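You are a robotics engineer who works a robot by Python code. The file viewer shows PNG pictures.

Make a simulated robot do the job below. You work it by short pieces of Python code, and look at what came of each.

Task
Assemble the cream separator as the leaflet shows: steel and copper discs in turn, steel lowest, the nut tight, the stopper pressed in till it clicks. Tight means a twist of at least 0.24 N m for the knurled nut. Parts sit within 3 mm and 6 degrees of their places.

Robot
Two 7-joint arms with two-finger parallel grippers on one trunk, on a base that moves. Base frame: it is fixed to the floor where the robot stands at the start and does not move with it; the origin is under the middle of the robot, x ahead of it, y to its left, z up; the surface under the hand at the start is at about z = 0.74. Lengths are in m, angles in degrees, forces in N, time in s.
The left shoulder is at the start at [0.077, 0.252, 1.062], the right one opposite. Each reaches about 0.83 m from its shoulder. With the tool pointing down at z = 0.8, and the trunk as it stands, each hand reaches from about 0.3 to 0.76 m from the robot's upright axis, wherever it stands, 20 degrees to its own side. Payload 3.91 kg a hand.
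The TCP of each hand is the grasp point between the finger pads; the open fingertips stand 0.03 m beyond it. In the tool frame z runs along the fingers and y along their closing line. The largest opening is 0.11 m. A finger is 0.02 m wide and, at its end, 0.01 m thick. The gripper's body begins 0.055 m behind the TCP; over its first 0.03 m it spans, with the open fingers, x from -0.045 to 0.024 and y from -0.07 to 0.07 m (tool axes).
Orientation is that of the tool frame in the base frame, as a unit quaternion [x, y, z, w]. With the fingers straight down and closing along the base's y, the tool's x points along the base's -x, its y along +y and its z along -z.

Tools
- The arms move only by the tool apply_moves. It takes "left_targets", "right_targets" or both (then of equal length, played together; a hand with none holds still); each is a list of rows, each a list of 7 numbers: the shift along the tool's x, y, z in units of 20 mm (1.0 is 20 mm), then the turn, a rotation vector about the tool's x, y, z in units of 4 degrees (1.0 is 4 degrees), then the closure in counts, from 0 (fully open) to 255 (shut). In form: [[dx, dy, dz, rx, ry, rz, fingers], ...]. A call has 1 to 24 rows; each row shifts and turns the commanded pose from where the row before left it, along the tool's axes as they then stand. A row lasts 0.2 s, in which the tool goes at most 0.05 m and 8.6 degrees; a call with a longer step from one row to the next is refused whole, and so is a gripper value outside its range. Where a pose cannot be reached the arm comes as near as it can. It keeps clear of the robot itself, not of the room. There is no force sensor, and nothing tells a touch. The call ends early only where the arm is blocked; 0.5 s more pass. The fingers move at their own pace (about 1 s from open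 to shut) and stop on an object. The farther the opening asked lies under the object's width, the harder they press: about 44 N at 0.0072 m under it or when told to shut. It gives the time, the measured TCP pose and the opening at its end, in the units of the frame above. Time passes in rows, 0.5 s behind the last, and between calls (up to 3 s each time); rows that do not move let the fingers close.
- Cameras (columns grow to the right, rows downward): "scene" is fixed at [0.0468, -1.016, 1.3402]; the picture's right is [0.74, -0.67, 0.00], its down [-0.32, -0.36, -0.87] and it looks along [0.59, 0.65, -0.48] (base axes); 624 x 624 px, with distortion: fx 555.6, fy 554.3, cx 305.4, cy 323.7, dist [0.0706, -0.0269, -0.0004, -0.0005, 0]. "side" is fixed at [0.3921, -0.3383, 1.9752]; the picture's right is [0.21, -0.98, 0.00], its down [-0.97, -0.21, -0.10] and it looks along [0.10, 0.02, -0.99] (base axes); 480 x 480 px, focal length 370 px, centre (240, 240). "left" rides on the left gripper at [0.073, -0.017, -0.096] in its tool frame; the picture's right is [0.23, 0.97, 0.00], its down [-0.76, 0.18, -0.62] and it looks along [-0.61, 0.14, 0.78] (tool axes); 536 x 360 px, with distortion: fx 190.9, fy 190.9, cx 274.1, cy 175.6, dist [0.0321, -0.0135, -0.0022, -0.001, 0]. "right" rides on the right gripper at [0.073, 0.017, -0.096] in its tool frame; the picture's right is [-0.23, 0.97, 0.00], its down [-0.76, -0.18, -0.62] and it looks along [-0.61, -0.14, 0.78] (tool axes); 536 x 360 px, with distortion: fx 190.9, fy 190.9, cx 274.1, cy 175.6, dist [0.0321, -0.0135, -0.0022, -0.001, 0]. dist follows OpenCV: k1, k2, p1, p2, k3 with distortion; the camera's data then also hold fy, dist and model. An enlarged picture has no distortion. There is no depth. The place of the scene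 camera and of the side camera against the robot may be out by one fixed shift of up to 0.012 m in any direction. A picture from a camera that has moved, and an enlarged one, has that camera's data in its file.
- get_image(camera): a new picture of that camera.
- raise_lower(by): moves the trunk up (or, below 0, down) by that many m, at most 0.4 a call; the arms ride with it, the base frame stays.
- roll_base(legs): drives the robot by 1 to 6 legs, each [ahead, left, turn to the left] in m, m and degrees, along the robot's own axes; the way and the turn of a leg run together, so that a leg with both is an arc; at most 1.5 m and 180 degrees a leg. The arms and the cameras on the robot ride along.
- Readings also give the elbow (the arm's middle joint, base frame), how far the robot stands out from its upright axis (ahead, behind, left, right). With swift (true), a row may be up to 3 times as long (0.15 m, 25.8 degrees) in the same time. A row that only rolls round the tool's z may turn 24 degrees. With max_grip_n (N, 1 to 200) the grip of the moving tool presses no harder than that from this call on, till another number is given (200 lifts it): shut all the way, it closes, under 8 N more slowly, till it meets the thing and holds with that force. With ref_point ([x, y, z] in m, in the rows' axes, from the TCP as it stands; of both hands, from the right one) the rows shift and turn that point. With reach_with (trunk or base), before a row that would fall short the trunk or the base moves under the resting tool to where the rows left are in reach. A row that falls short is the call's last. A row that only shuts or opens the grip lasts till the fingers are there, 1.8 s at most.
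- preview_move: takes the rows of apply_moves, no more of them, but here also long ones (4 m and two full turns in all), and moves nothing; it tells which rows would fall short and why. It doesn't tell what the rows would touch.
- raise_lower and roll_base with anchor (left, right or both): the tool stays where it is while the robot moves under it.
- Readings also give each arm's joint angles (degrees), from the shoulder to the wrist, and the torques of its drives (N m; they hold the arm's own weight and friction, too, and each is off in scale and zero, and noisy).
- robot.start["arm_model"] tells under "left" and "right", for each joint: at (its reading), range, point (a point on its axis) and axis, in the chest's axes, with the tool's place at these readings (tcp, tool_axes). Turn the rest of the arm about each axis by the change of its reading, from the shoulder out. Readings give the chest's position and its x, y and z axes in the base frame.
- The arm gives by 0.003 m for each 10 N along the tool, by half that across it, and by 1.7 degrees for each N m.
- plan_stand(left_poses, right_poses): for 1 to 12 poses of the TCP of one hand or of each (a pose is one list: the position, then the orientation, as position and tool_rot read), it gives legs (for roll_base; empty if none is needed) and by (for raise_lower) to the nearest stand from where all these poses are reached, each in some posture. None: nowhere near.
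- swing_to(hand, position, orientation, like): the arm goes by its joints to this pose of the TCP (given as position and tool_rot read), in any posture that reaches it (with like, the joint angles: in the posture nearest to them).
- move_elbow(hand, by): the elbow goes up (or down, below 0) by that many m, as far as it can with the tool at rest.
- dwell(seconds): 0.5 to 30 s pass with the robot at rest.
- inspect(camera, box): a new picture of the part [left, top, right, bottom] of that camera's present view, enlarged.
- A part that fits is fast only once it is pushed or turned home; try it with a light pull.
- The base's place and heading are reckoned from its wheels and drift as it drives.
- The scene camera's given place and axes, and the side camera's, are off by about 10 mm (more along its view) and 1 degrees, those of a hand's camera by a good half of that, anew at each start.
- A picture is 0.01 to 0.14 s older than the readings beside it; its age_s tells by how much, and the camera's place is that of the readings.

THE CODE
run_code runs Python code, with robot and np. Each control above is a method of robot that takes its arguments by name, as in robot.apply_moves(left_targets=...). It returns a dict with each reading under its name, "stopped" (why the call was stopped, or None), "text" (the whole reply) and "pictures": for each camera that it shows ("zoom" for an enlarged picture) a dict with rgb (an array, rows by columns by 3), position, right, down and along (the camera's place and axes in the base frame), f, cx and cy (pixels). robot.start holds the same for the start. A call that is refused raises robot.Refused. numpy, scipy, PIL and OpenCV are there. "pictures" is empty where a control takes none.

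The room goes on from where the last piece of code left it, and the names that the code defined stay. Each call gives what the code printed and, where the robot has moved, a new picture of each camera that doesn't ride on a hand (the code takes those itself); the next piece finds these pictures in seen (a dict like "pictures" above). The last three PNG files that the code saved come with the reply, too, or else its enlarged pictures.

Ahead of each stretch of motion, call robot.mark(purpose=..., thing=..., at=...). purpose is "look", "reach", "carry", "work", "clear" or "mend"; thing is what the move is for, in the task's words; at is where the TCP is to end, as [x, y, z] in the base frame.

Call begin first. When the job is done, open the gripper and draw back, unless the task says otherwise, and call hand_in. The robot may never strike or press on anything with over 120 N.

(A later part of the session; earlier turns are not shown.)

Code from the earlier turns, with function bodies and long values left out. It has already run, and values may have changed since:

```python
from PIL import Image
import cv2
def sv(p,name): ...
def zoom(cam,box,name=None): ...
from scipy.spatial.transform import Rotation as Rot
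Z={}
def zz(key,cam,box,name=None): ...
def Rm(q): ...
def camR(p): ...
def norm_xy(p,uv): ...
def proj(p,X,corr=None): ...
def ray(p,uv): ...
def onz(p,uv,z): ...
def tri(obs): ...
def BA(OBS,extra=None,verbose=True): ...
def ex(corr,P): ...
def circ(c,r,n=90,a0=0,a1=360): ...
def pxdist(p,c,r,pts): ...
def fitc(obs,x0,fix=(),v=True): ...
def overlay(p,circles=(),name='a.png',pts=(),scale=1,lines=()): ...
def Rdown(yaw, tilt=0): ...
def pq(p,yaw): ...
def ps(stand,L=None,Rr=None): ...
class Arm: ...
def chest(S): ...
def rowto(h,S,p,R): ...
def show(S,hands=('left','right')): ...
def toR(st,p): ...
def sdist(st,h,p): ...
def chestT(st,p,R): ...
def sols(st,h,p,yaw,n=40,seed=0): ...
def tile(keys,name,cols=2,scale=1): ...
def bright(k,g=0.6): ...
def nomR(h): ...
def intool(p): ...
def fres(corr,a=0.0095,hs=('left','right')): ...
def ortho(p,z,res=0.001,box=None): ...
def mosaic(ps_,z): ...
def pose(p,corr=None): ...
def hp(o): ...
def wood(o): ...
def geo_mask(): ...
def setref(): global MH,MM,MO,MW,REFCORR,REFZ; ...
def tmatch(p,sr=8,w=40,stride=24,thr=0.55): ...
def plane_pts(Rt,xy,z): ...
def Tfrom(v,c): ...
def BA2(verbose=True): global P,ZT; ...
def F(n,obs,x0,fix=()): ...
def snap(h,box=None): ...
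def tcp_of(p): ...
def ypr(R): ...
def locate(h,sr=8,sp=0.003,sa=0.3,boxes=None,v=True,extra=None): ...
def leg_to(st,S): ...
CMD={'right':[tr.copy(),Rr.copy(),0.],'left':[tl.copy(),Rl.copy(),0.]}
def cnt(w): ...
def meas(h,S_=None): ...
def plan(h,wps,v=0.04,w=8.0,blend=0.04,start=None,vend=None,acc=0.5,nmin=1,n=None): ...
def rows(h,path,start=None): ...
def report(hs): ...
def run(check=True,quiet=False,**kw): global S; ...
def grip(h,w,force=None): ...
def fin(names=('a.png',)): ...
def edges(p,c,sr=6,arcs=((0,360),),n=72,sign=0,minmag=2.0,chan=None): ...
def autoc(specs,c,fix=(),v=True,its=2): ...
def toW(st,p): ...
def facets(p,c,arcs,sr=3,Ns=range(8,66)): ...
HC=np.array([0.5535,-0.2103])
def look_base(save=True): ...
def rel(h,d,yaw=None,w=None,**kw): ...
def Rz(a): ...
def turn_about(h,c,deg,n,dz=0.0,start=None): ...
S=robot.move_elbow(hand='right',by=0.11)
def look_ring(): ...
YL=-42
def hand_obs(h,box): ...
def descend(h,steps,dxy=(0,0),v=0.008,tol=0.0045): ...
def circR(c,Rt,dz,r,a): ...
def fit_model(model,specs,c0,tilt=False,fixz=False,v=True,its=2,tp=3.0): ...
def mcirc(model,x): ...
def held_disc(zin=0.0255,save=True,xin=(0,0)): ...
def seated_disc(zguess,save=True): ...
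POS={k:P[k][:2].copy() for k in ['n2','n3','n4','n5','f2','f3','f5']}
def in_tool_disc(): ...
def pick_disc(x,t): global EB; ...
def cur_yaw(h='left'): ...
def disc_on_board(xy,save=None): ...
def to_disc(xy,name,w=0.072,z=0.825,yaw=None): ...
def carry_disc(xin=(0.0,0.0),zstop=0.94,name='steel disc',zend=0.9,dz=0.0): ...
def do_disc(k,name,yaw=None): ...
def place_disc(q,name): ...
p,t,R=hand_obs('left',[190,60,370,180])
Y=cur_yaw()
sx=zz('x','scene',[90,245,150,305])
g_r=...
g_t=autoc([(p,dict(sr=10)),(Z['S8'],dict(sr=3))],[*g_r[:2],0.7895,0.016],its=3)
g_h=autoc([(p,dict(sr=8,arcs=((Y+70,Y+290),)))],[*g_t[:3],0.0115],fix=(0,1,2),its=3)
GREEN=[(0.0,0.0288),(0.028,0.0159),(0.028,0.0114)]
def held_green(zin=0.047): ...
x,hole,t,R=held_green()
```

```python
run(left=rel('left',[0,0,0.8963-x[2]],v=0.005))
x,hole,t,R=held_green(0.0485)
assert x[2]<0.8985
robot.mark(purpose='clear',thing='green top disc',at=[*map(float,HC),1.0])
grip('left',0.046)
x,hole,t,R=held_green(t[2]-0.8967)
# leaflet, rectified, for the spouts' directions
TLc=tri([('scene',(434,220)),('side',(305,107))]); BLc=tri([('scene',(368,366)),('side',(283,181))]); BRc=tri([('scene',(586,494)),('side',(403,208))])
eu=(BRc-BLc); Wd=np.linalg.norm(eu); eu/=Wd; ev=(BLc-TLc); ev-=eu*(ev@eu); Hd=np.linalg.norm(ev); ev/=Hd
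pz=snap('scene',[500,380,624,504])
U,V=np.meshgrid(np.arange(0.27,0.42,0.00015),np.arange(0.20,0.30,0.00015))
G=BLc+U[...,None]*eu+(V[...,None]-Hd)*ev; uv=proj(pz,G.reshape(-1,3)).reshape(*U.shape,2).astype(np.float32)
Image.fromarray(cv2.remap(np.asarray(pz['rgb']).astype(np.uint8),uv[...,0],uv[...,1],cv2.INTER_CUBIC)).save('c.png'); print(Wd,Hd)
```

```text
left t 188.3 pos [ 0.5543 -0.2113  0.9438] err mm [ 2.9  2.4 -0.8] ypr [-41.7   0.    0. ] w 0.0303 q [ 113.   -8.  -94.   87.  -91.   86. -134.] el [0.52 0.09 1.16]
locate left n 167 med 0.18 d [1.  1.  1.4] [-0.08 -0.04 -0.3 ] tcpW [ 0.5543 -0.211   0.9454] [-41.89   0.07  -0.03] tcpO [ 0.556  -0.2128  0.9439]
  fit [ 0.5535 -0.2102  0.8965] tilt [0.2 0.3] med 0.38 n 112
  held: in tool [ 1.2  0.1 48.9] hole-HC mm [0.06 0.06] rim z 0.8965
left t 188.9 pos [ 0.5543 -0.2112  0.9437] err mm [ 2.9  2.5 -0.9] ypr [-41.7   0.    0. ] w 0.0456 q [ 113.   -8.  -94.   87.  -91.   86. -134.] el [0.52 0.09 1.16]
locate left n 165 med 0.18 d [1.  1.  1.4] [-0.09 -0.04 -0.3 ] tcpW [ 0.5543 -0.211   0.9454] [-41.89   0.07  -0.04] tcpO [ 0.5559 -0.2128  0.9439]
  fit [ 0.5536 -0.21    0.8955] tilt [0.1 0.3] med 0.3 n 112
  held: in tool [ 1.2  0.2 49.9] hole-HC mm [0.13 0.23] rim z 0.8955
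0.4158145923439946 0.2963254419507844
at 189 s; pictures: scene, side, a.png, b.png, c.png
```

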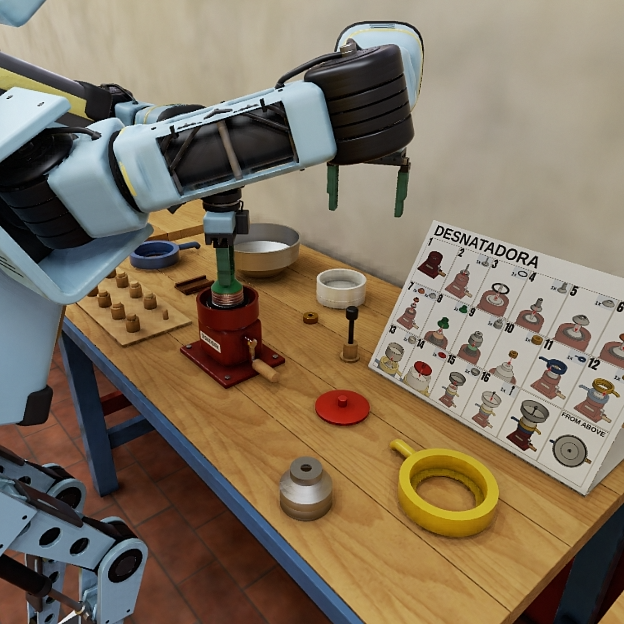

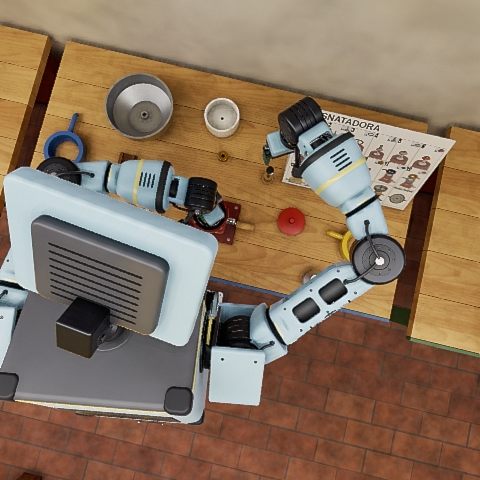

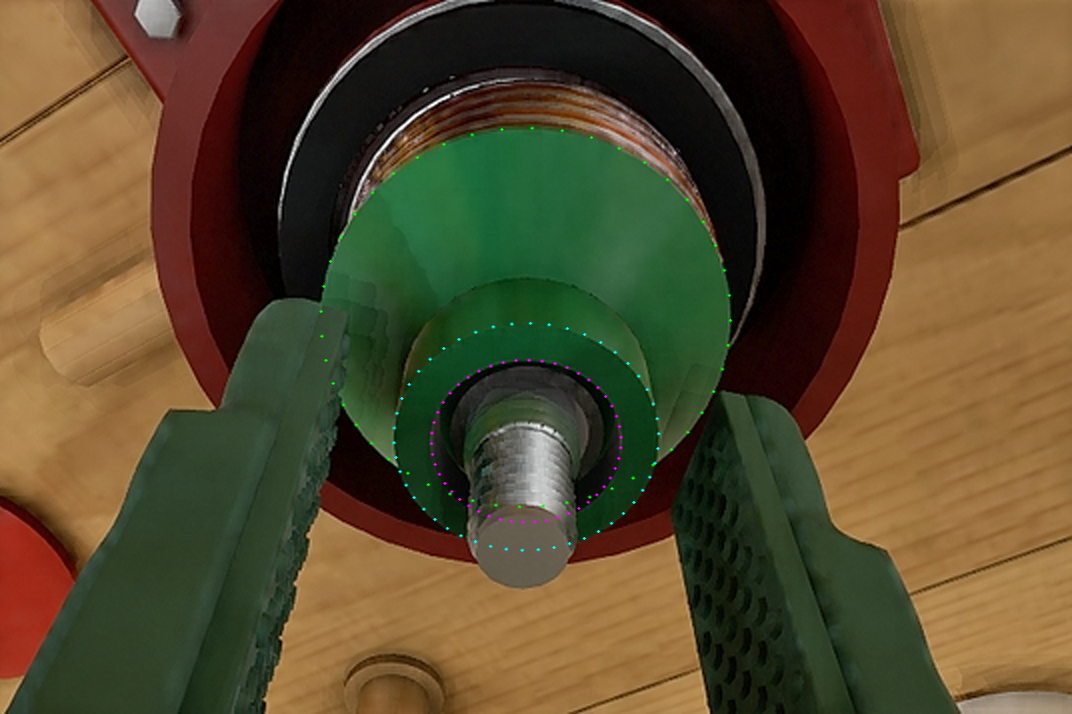

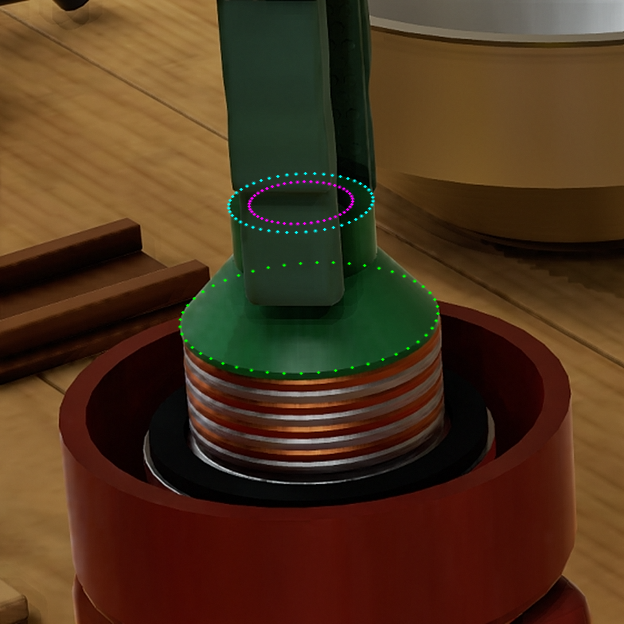

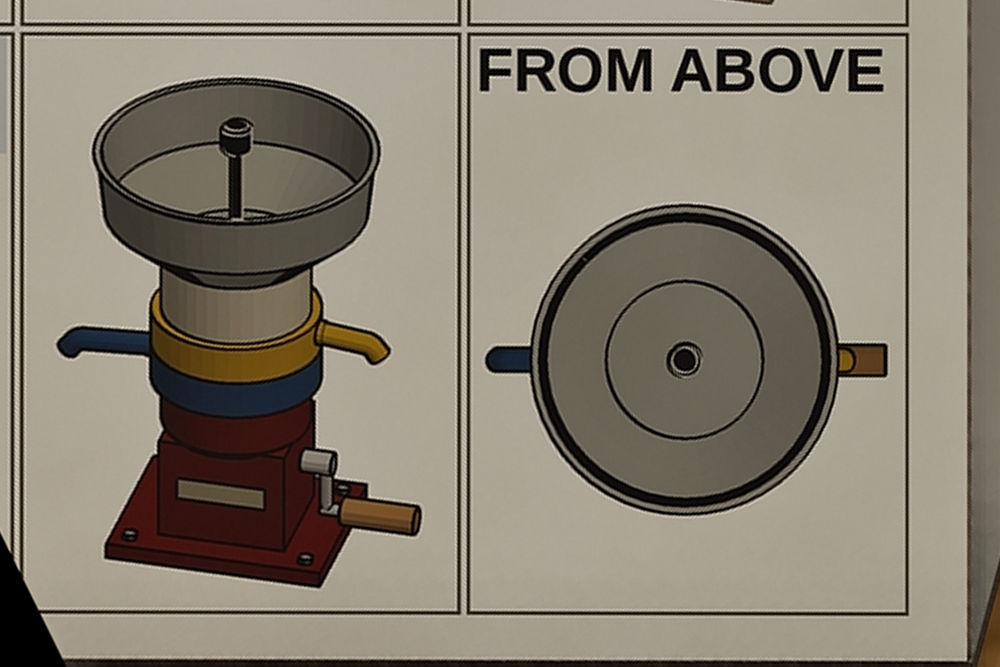

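```python
HD=np.array([0.423,-0.5833]); BLc_=np.array([0.668,0.321])
robot.mark(purpose='reach',thing='bowl hood',at=[*map(float,HD),0.82])
c0=CMD['left'][0]
pl=plan('left',[((*c0[:2],1.01),None,None),((0.60,-0.05,1.0),-30,0.04),((0.666,0.262,0.88),0,0.04)],blend=[0.025,0.1])
pr=plan('right',[((0.55,-0.56,0.98),15,0.08),((*HD,0.885),0,0.065),((*HD,0.86),0,0.065)],blend=[0.1,0.015])
print(len(pl),len(pr)); run(left=pl,right=pr)
p,t,R=hand_obs('right',[180,50,380,183]); Y=cur_yaw('right'); Z['h']=p
HOOD=[(0.0,0.022),(0.0,0.0076),(-0.0288,0.0367)]
x=fit_model(HOOD,[(p,0,((0,360),),14),(p,1,((Y+90,Y+270),),10),(p,2,((Y+40,Y+320),),10)],np.r_[HD,0.8008],its=3)
overlay(p,mcirc(HOOD,x),'a.png',scale=2); print('err',t-CMD['right'][0])
zz('stack','scene',[190,245,266,321],'b.png')
```

```text
17 14
left t 192.6 pos [0.6654 0.2644 0.8798] err mm [-0.6  2.4 -0.2] ypr [0.  0.2 0.1] w 0.0396 q [ 107.   48.  -96.   84.  -94.   78. -151.] el [0.39 0.38 1.13]
right t 192.6 pos [ 0.4211 -0.5843  0.8602] err mm [-1.9 -1.   0.2] ypr [-0.   0.   0.1] w 0.0648 q [ 134.  126. -127.  136.   68.  -85.   23.] el [ 0.13 -0.68  1.09]
locate right n 56 med 0.25 d [-0.4  1.7  1.3] [-0.15  0.01 -0.08] tcpW [ 0.4223 -0.5829  0.8609] [-0.07 -0.05 -0.02] tcpO [ 0.4253 -0.5854  0.8595]
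  fit [ 0.4234 -0.5828  0.8   ] tilt [-0.  0.] med 0.27 n 164
err [-0.0007  0.0004  0.0009]
stack (624, 624, 3) 4560.5 945.6 645.9
at 193 s; pictures: scene, side, a.png, b.png
```

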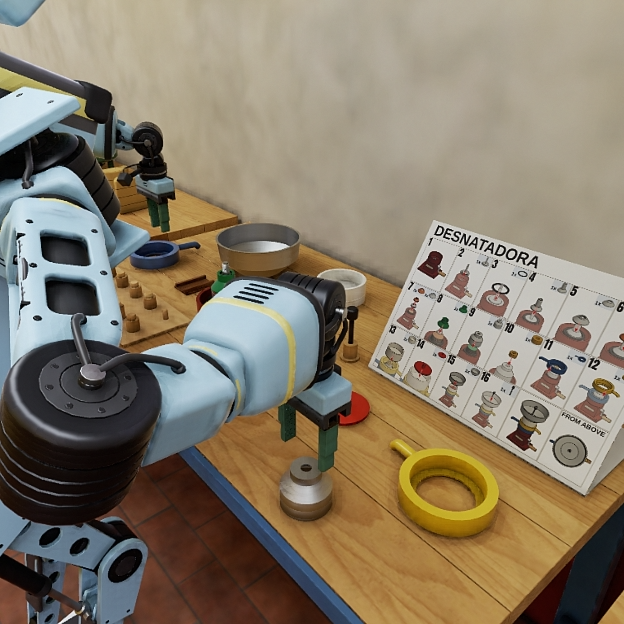

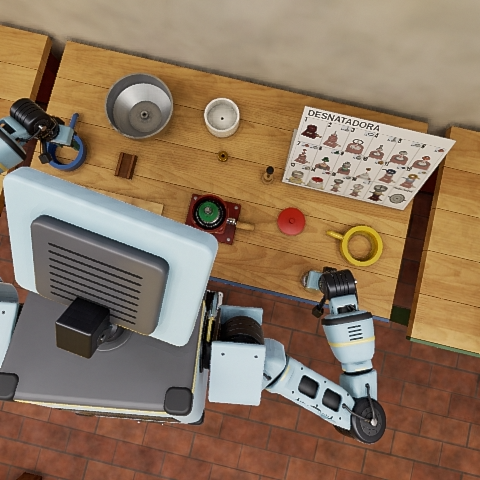

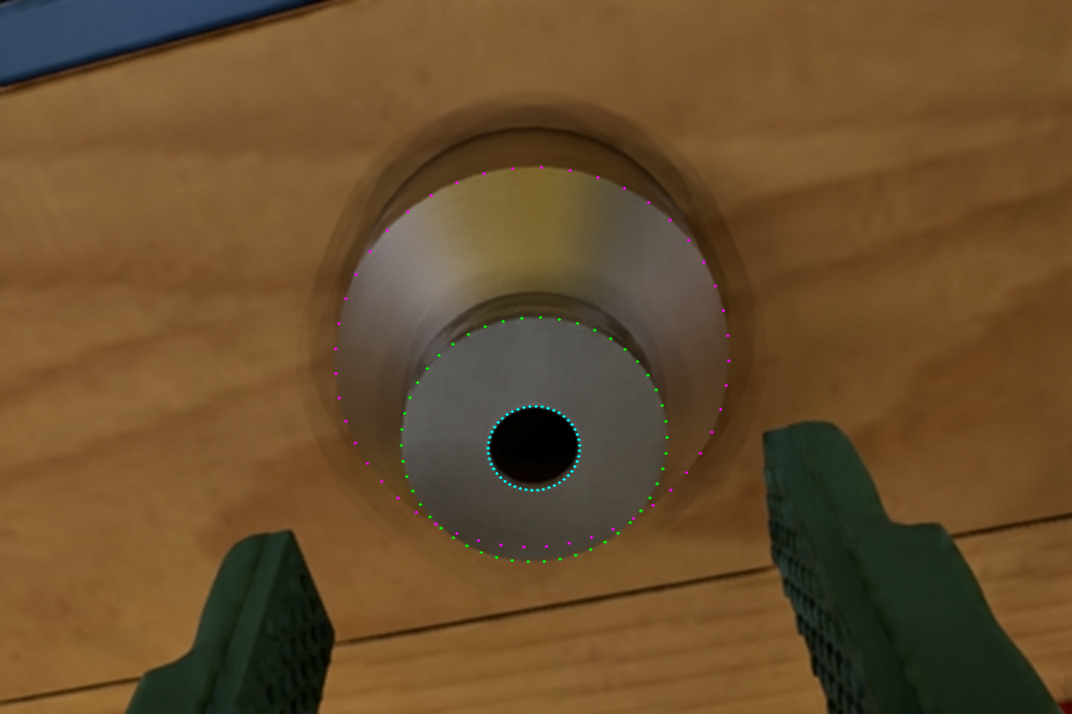

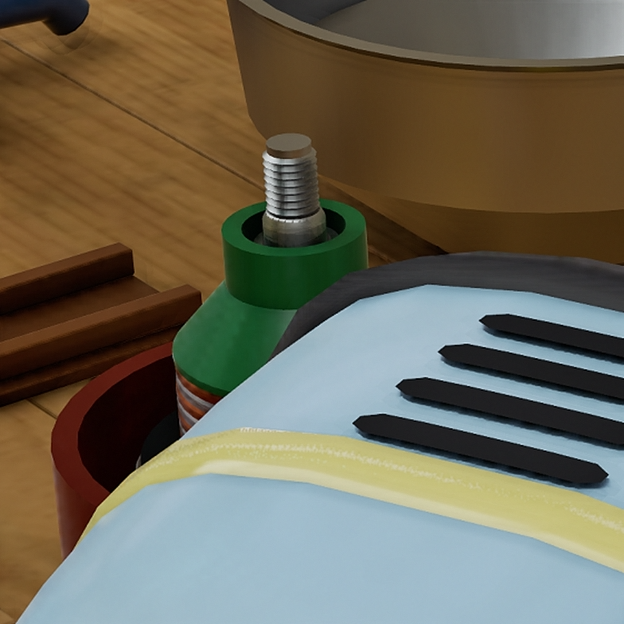

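```python
run(right=rel('right',np.r_[x[:2]-t[:2],x[2]+0.0203-t[2]],w=0.056,v=0.015))
grip('right',0.0,force=35)
robot.mark(purpose='carry',thing='bowl hood',at=[*map(float,HC),0.95])
c0=CMD['right'][0]; ER=np.array([-0.001,-0.0005,0.0005]); tg=HC-ER[:2]
pa=plan('right',[((*c0[:2],0.86),None,None),((0.57,-0.50,1.0),10,None),((0.565,-0.32,1.05),25,None),((*tg,1.052),30,None),((*tg,1.03),None,None)],blend=[0.02,0.09,0.05,0.02],v=0.035)
print(len(pa),[(round(np.hypot(*(q[:2]-tg)),3),round(q[2],3)) for q,_,_ in pa[-8:]])
run(right=pa)
def held_hood(zin=0.0203,full=True):
    p,t,R=hand_obs('right',[180,70,380,203]); c0=t+R@[0,0,zin]; Y=cur_yaw('right')
    u,v=proj(Z['scene'],c0+[0,0,-0.04])[0]; sx=snap('scene',[int(u-40),int(v-40),int(u+40),int(v+40)])
    x=fit_model(HOOD,[(p,0,((Y+115,Y+245),(Y-60,Y+60)),10),(p,1,((Y+90,Y+270),),8),(p,2,((Y+110,Y+250),),10),(sx,2,((150,320),),5)],c0,tilt=True,its=3)
    Rt=Rot.from_rotvec([x[3],x[4],0]).as_matrix(); bot=x[:3]+Rt@[0,0,-0.06]
    overlay(p,mcirc(HOOD,x)+[[*HC,0.9432,0.0053]],'a.png',scale=2); overlay(sx,mcirc(HOOD,x)+[[*bot,0.0367]],'b.png')
    print('  held: in tool',(R.T@(x[:3]-t)*1e3).round(1),'hole-HC mm',((x[:2]-HC)*1e3).round(2),'bottom-HC',((bot[:2]-HC)*1e3).round(2),'top z',x[2].round(4),'err',((t-CMD['right'][0])*1e3).round(1))
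    return x,t,R
x,t,R=held_hood()
```

```text
right t 194.3 pos [ 0.4234 -0.5841  0.8182] err mm [-0.6 -0.9 -1.2] ypr [-0.1  0.   0.1] w 0.0571 q [ 129.  120. -133.  132.   64.  -74.   26.] el [ 0.15 -0.69  1.11]
right t 195.0 pos [ 0.4241 -0.5842  0.82  ] err mm [ 0.1 -1.   0.6] ypr [-0.   0.   0.1] w 0.0437 q [ 129.  120. -133.  132.   64.  -74.   26.] el [ 0.15 -0.69  1.11]
19 [(0.163, 1.035), (0.131, 1.043), (0.097, 1.049), (0.063, 1.051), (0.03, 1.051), (0.005, 1.049), (0.0, 1.036), (0.0, 1.03)]
right t 199.1 pos [ 0.5536 -0.2121  1.0287] err mm [-0.9 -2.3 -1.3] ypr [30.1  0.5 -0.1] w 0.0437 q [ 137.   37. -105.  125.  104.  -79.   62.] el [ 0.53 -0.52  1.27]
locate right n 126 med 0.2 d [-0.6  0.3  0.9] [-0.05 -0.04 -0.09] tcpW [ 0.5535 -0.2124  1.0297] [30.08  0.43 -0.04] tcpO [ 0.5566 -0.2137  1.0288]
  fit [ 0.5531 -0.2131  1.0091] tilt [-0.3 -0.2] med 0.39 n 148
  held: in tool [ 0.9 -0.3 20.6] hole-HC mm [-0.42 -2.81] bottom-HC [-0.17 -3.12] top z 1.0091 err [-1.  -2.6 -0.3]
at 199 s; pictures: scene, side, a.png, b.png
```

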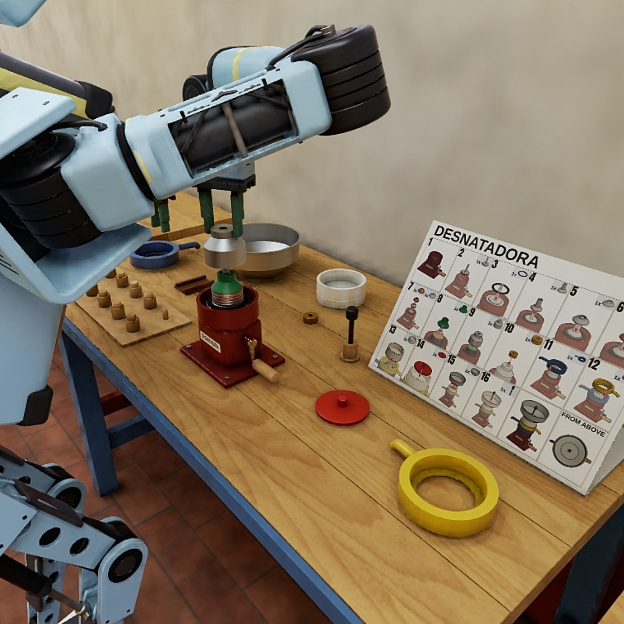

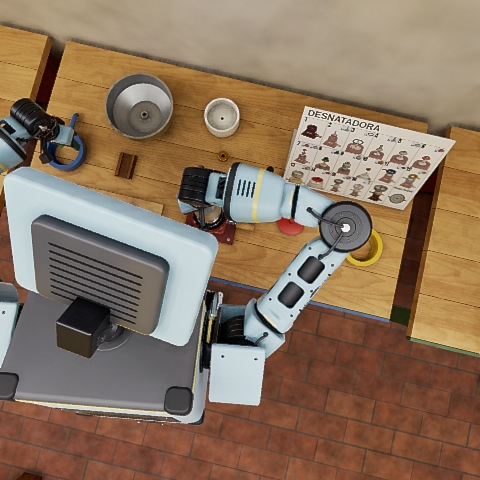

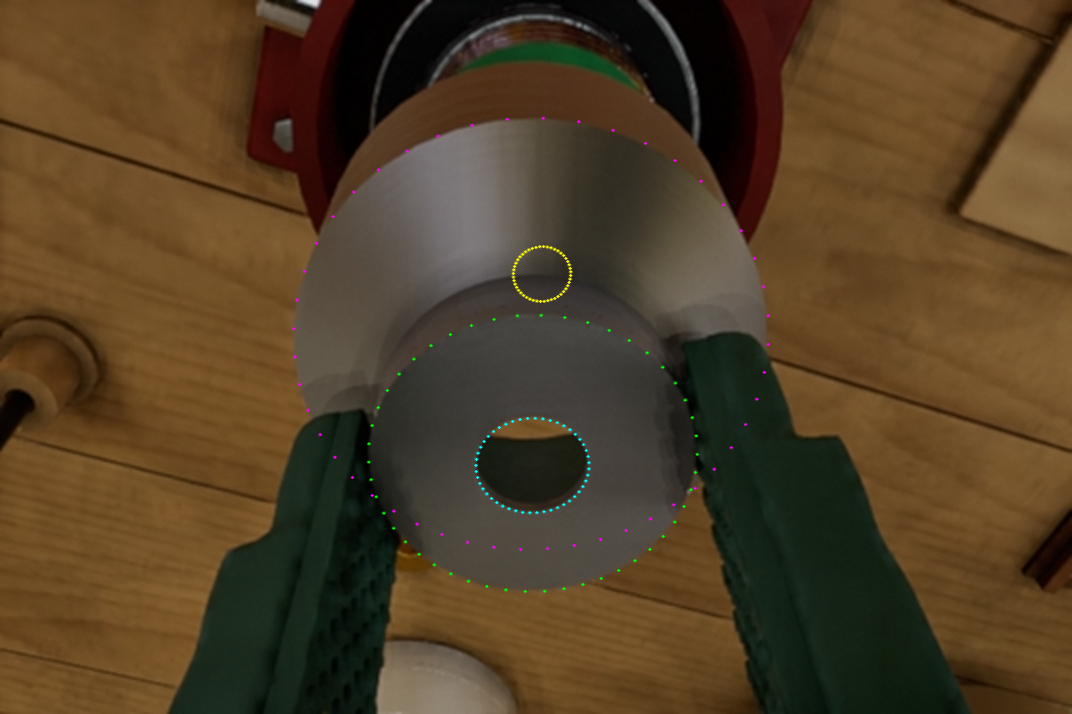

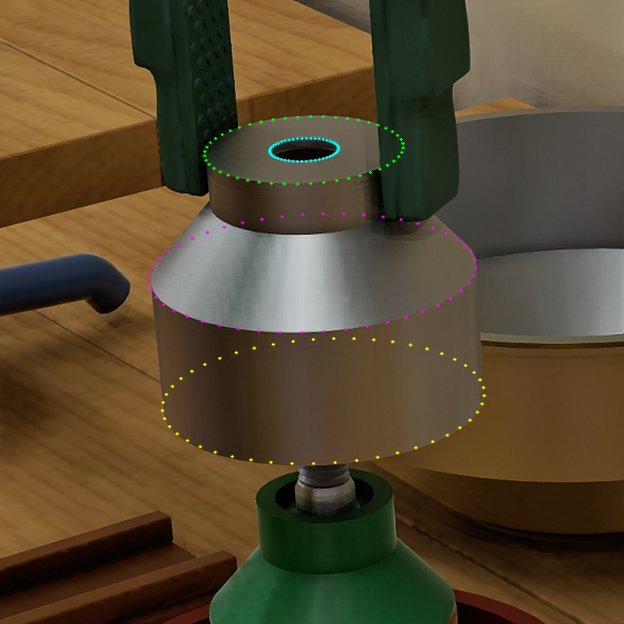

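```python
d=HC-x[:2]; c0=CMD['right'][0]
run(right=plan('right',[(c0+[*d,-0.012],None,None),(c0+[*d,0.9505-x[2]],None,None)],v=0.014,blend=0.008))
x,t,R=held_hood(0.0206)
```

```text
right t 201.0 pos [ 0.5533 -0.207   0.9711] err mm [-1.6 -0.  -0.3] ypr [30.1  0.5 -0.1] w 0.0437 q [ 132.   35. -110.  126.   96.  -74.   64.] el [ 0.55 -0.51  1.24]
locate right n 101 med 0.24 d [-0.1 -0.5  1.8] [-0.06 -0.02  0.02] tcpW [ 0.5538 -0.2084  0.9718] [30.09  0.43 -0.  ] tcpO [ 0.5565 -0.209   0.97  ]
  fit [ 0.5535 -0.2091  0.9509] tilt [-0.3 -0.2] med 0.23 n 147
  held: in tool [ 0.8 -0.3 20.9] hole-HC mm [-0.    1.24] bottom-HC [0.15 0.9 ] top z 0.9509 err [-1.1 -1.4  0.4]
at 201 s; pictures: scene, side, a.png, b.png
```

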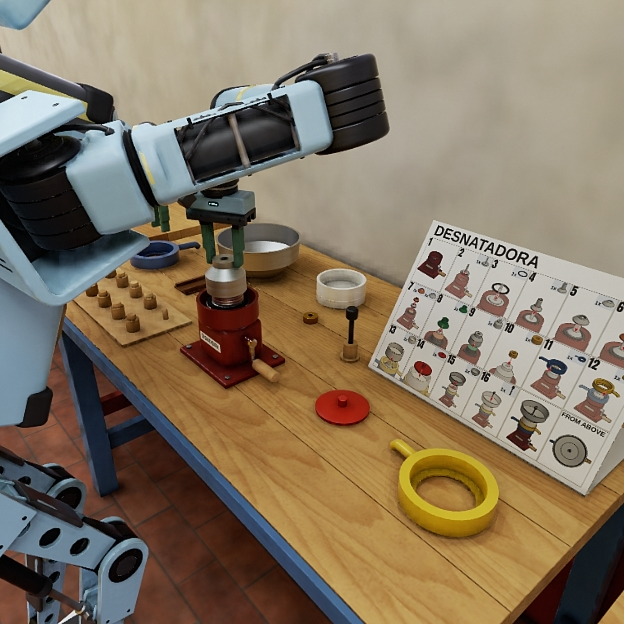

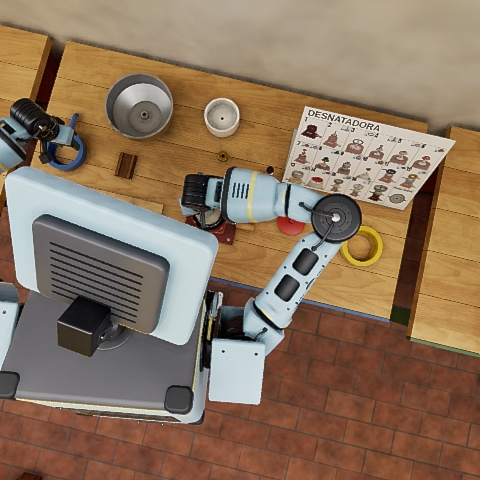

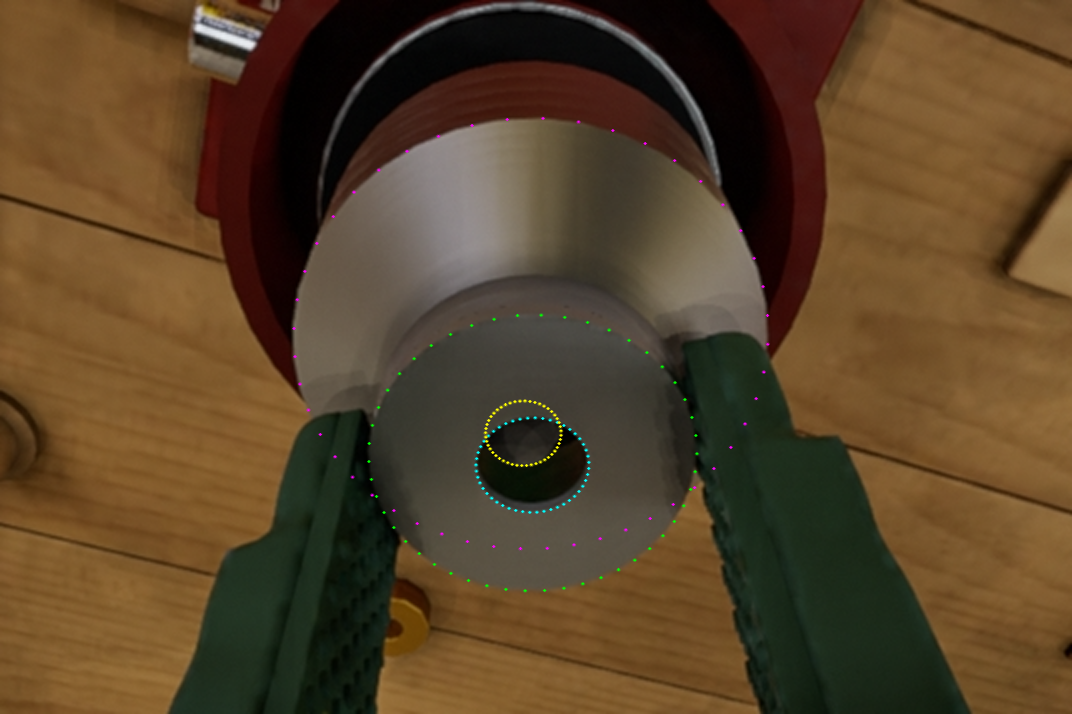

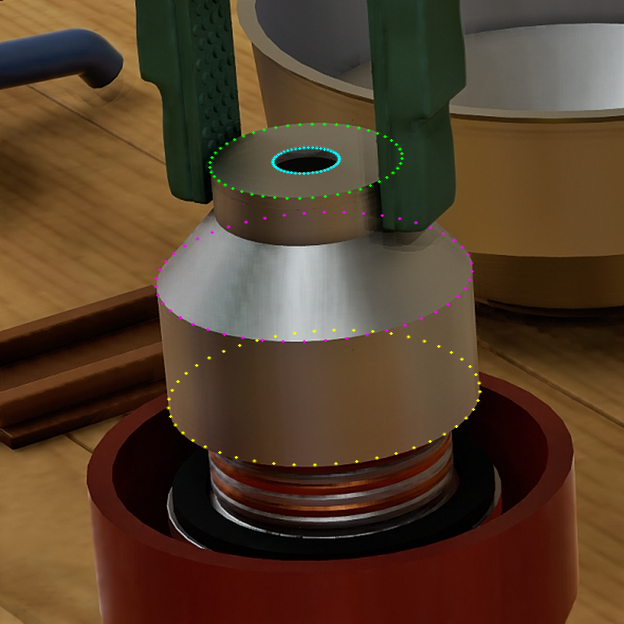

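```python
c0=CMD['right'][0]
run(right=plan('right',[(c0+[0,-0.0011,-0.002],None,None),(c0+[0,-0.0011,-0.0115],None,None)],v=0.004,blend=0.002))
x,t,R=held_hood(0.0208)
if x[2]<0.9415:
    run(right=rel('right',[*(HC-x[:2])*0.6,0.9275-x[2]],v=0.004))
    x,t,R=held_hood(0.0208); print(S['right_joint torques'])
```

```text
right t 202.5 pos [ 0.552  -0.209   0.9584] err mm [-2.9 -0.9 -1.5] ypr [30.1  0.5 -0.1] w 0.0437 q [ 131.   35. -111.  126.   94.  -73.   65.] el [ 0.55 -0.51  1.23]
locate right n 96 med 0.25 d [-0.5 -1.4  2. ] [-0.01 -0.09 -0.02] tcpW [ 0.5536 -0.2097  0.9596] [30.05  0.41  0.  ] tcpO [ 0.5565 -0.2094  0.9574]
  fit [ 0.5532 -0.2103  0.9388] tilt [-0.4 -0.1] med 0.35 n 147
  held: in tool [ 0.8 -0.3 20.7] hole-HC mm [-0.28 -0.05] bottom-HC [-0.19 -0.47] top z 0.9388 err [-1.3 -1.6 -0.3]
right t 203.9 pos [ 0.5534 -0.2083  0.9491] err mm [-1.7 -0.2  0.5] ypr [30.1  0.4  0.1] w 0.0437 q [ 130.   35. -112.  125.   93.  -73.   65.] el [ 0.55 -0.51  1.23]
locate right n 85 med 0.23 d [-0.4 -1.1  0.2] [-0.16 -0.02 -0.07] tcpW [ 0.5542 -0.2095  0.9508] [30.08  0.39  0.03] tcpO [ 0.5571 -0.2093  0.9506]
  fit [ 0.5537 -0.2102  0.93  ] tilt [-0.4  0.1] med 0.32 n 143
  held: in tool [ 0.8 -0.3 20.8] hole-HC mm [0.23 0.14] bottom-HC [ 0.14 -0.29] top z 0.93 err [-0.9 -1.5  2.3]
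[14.18, 0.23, 5.83, -0.77, 0.25, -0.05, 0.06]
at 204 s; pictures: scene, side, a.png, b.png
```

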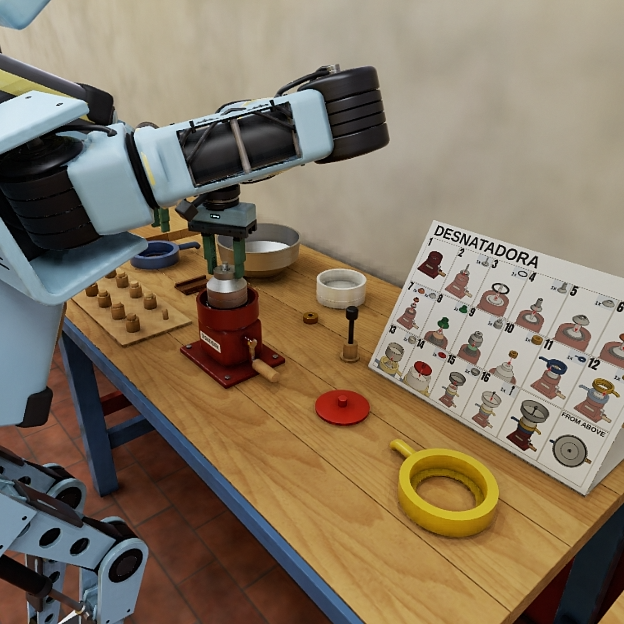

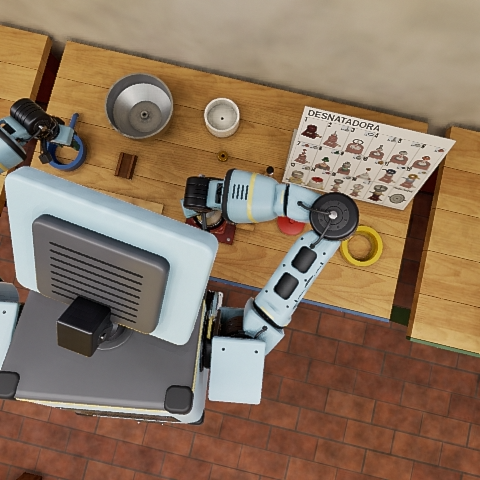

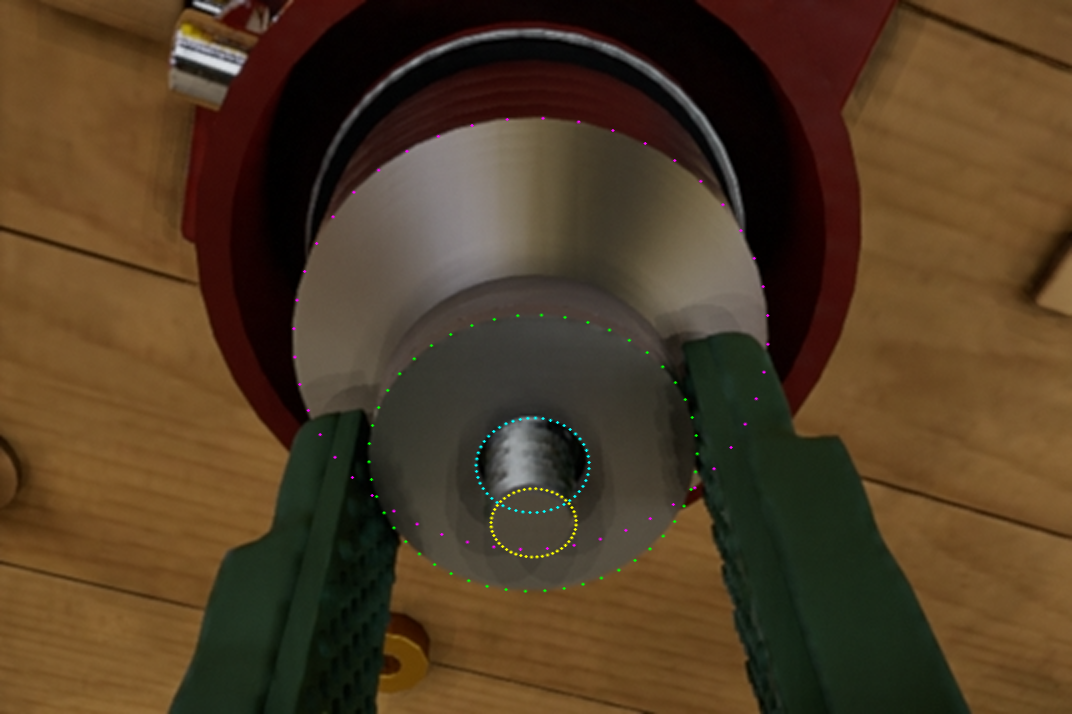

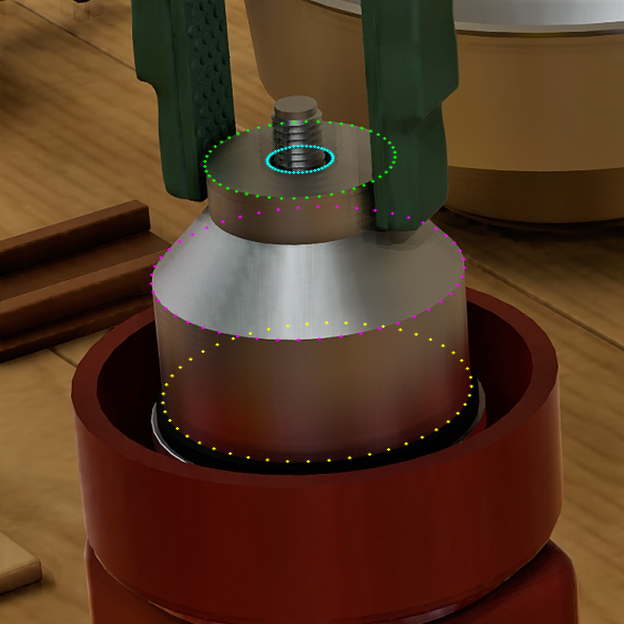

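```python
NU=np.array([0.7707,-0.1997])
pn=snap('side',[213,147,233,167]); 
cn=autoc([(pn,dict(sr=8))],[*NU,0.754,0.0165],fix=(2,)); facets(pn,cn,((0,360),),sr=8,Ns=range(6,26))
overlay(pn,[cn],'c.png')
robot.mark(purpose='clear',thing='bowl hood',at=[*map(float,HC),1.0])
p0,R0,g0=CMD['right']
run(check=False,right=[(p0+[0,0,0.002],R0,cnt(0.056))]*3)
```

```text
[ 0.7704 -0.1995  0.754   0.0165] rms 1.13
[(0.136, 12, -11.6), (0.124, 10, -2.0), (0.093, 8, -6.6), (0.088, 9, -3.9)]
right t 204.6 pos [ 0.5544 -0.209   0.9489] err mm [-0.7 -0.9 -1.7] ypr [30.1  0.1 -0.2] w 0.0557 q [ 130.   35. -112.  125.   93.  -73.   65.] el [ 0.55 -0.5   1.23]
at 205 s; pictures: scene, side, c.png
```

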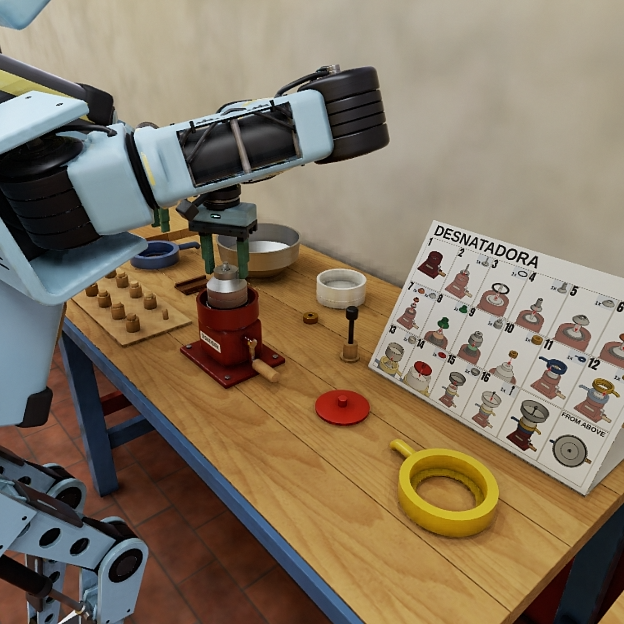

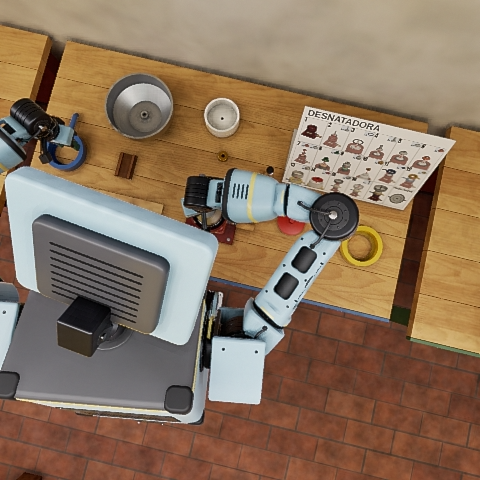

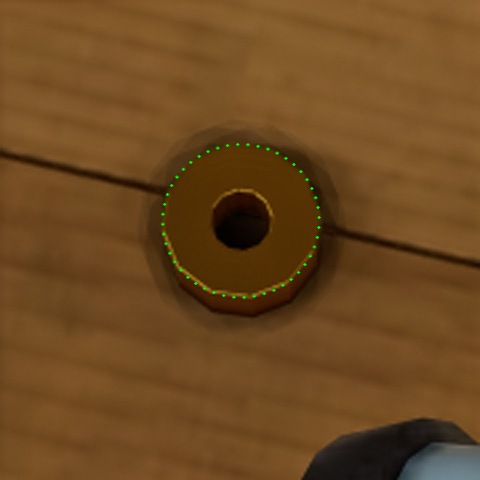

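```python
robot.mark(purpose='reach',thing='knurled nut',at=[*map(float,NU),0.772])
c0=CMD['right'][0]; ER=np.array([-0.001,-0.001,0.0]); tg=NU-ER[:2]
pa=plan('right',[((*c0[:2],1.0),None,None),((0.66,-0.205,0.99),80,None),((*tg,0.87),145,0.05),((*tg,0.81),153.4,0.05)],blend=[0.02,0.05,0.04])
print(len(pa),[(round(np.hypot(*(q[:2]-c0[:2])),3),round(q[2],3)) for q,_,_ in pa[:9]])
run(right=pa)
p,t,R=hand_obs('right',[225,90,335,163]); Y=cur_yaw('right'); Z['n']=p
cn=autoc([(bright(p),dict(sr=25,arcs=((Y-110,Y+110),))),(pn,dict(sr=5,arcs=((-90,90),)))],[*NU,0.754,0.0165],its=3,fix=(2,))
hn=autoc([(bright(p),dict(sr=8,arcs=((Y+90,Y+270),)))],[*cn[:3],0.0063],its=3,fix=(2,))
facets(bright(p),cn,((Y-130,Y+130),),sr=6,Ns=range(8,20))
overlay(bright(p),[cn,hn],'a.png',scale=2); print('err',t-CMD['right'][0])
zz('stack','scene',[190,235,266,311],'b.png')
```

```text
20 [(0.0, 0.961), (0.001, 0.989), (0.017, 0.998), (0.033, 0.997), (0.049, 0.995), (0.065, 0.993), (0.081, 0.99), (0.096, 0.984), (0.111, 0.977)]
right t 209.0 pos [ 0.7691 -0.1986  0.8083] err mm [-2.6  0.1 -1.7] ypr [153.7   0.2  -0.1] w 0.0504 q [ 106.   19. -108.   64.   92.  -68. -100.] el [ 0.58 -0.41  1.11]
locate right n 25 med 0.26 d [ 1.1 -2.5  2.2] [ 0.04 -0.02  0.09] tcpW [ 0.7697 -0.2005  0.8111] [153.63   0.15  -0.05] tcpO [ 0.7712 -0.1992  0.8089]
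[ 0.7708 -0.1992  0.754   0.0162] rms 1.26
[ 0.7706 -0.1989  0.754   0.0065] rms 0.69
[(0.205, 12, -10.2), (0.111, 13, 2.0), (0.052, 10, 12.5), (0.047, 11, 5.6)]
err [-0.002  -0.0018  0.0011]
stack (624, 624, 3) 4560.5 945.2 728.0
at 209 s; pictures: scene, side, a.png, b.png
```

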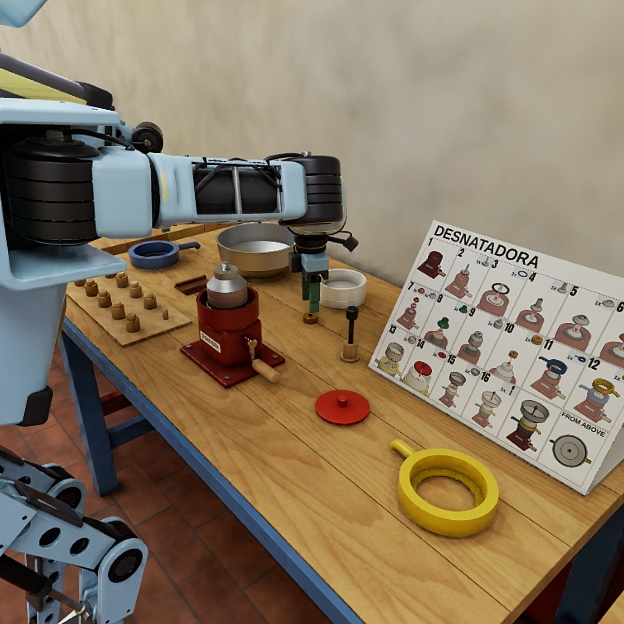

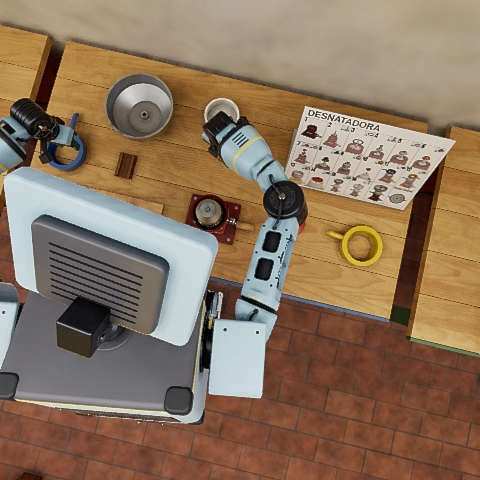

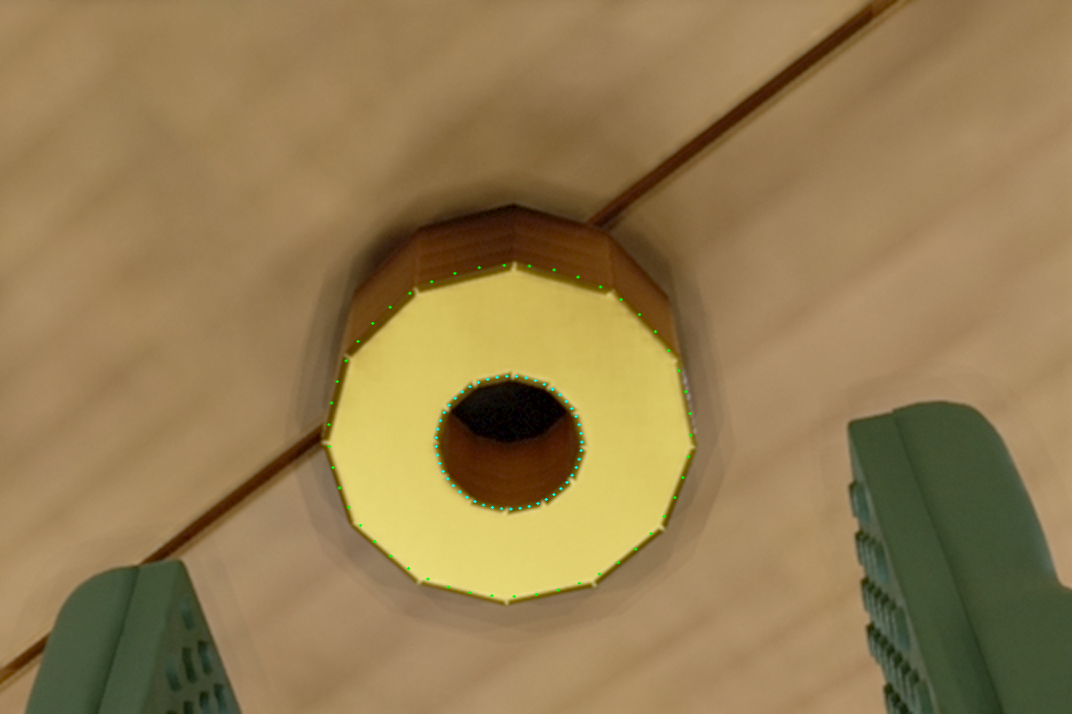

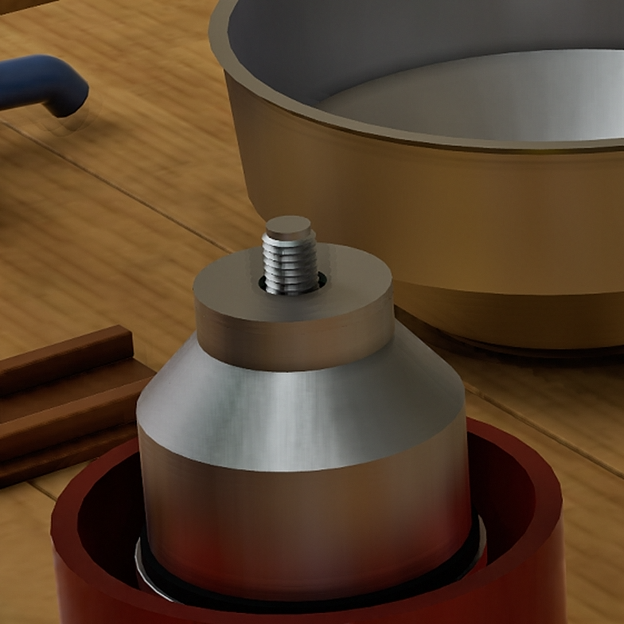

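```python
NU=(cn[:2]+hn[:2])/2
run(right=rel('right',np.r_[NU-t[:2],0.773-t[2]],yaw=154.7,w=0.044,v=0.014))
grip('right',0.0,force=25)
robot.mark(purpose='carry',thing='knurled nut',at=[*map(float,HC),0.975])
c0=CMD['right'][0]; ER=np.array([-0.001,-0.0015,0.0]); tg=HC-ER[:2]
pa=plan('right',[((*c0[:2],0.84),160,None),((0.66,-0.205,1.0),215,None),((*tg,1.005),255,None),((*tg,0.981),None,None)],blend=[0.04,0.05,0.02])
print(len(pa),[(round(np.hypot(*(q[:2]-tg)),3),round(q[2],3)) for q,_,_ in pa[-9:]])
run(right=pa)
NUT=[(0.0,0.0163),(0.0,0.0064),(-0.0135,0.0163)]
def held_nut(zin=0.019,save=True):
    p,t,R=hand_obs('right',[215,95,345,182]); c0=t+R@[0,0,zin]; Y=cur_yaw('right'); p=bright(p)
    u,v=proj(Z['scene'],c0+[0,0,-0.02])[0]; sx=snap('scene',[int(u-26),int(v-26),int(u+26),int(v+26)])
    x=fit_model(NUT,[(p,0,((Y+115,Y+245),(Y-60,Y+60)),14),(p,1,((Y+90,Y+270),),12)],c0,tilt=False,its=3)
    if save: overlay(p,mcirc(NUT,x)+[[*HC,0.9432,0.0053],[*HC,0.93,0.022]],'a.png',scale=2); overlay(sx,mcirc(NUT,x)+[[*HC,0.93,0.022]],'b.png')
    print('  held: in tool',(R.T@(x[:3]-t)*1e3).round(1),'hole-HC mm',((x[:2]-HC)*1e3).round(2),'top z',x[2].round(4),'err',((t-CMD['right'][0])*1e3).round(1))
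    return x,t,R
x,t,R=held_nut()
```

```text
right t 210.8 pos [ 0.7698 -0.1986  0.771 ] err mm [-2.9 -1.4 -0.9] ypr [154.8   0.    0. ] w 0.0444 q [ 102.   16. -108.   58.   91.  -66. -104.] el [ 0.57 -0.4   1.08]
right t 212.0 pos [ 0.7699 -0.1987  0.7712] err mm [-2.8 -1.5 -0.7] ypr [154.8   0.    0. ] w 0.0323 q [ 102.   16. -108.   58.   91.  -66. -104.] el [ 0.57 -0.4   1.08]
17 [(0.116, 0.98), (0.098, 0.992), (0.079, 0.999), (0.059, 1.002), (0.039, 1.003), (0.019, 1.004), (0.004, 1.001), (0.0, 0.987), (0.0, 0.981)]
right t 215.8 pos [ 0.5519 -0.2095  0.98  ] err mm [-2.6 -0.7 -1. ] ypr [-105.1    0.     0. ] w 0.0323 q [ 125.   38. -101.  126.   95.  -81. -160.] el [ 0.55 -0.52  1.21]
locate right n 83 med 0.12 d [ 1.8 -0.4  1. ] [ 0.05  0.1  -0.06] tcpW [ 0.5547 -0.21    0.981 ] [-105.11   -0.12    0.07] tcpO [ 0.5557 -0.2109  0.98  ]
  fit [ 0.5531 -0.2125  0.9592] tilt [ 0. -0.] med 0.89 n 87
  held: in tool [-2.8 -0.8 21.8] hole-HC mm [-0.39 -2.24] top z 0.9592 err [ 0.2 -1.2 -0. ]
at 216 s; pictures: scene, side, a.png, b.png
```

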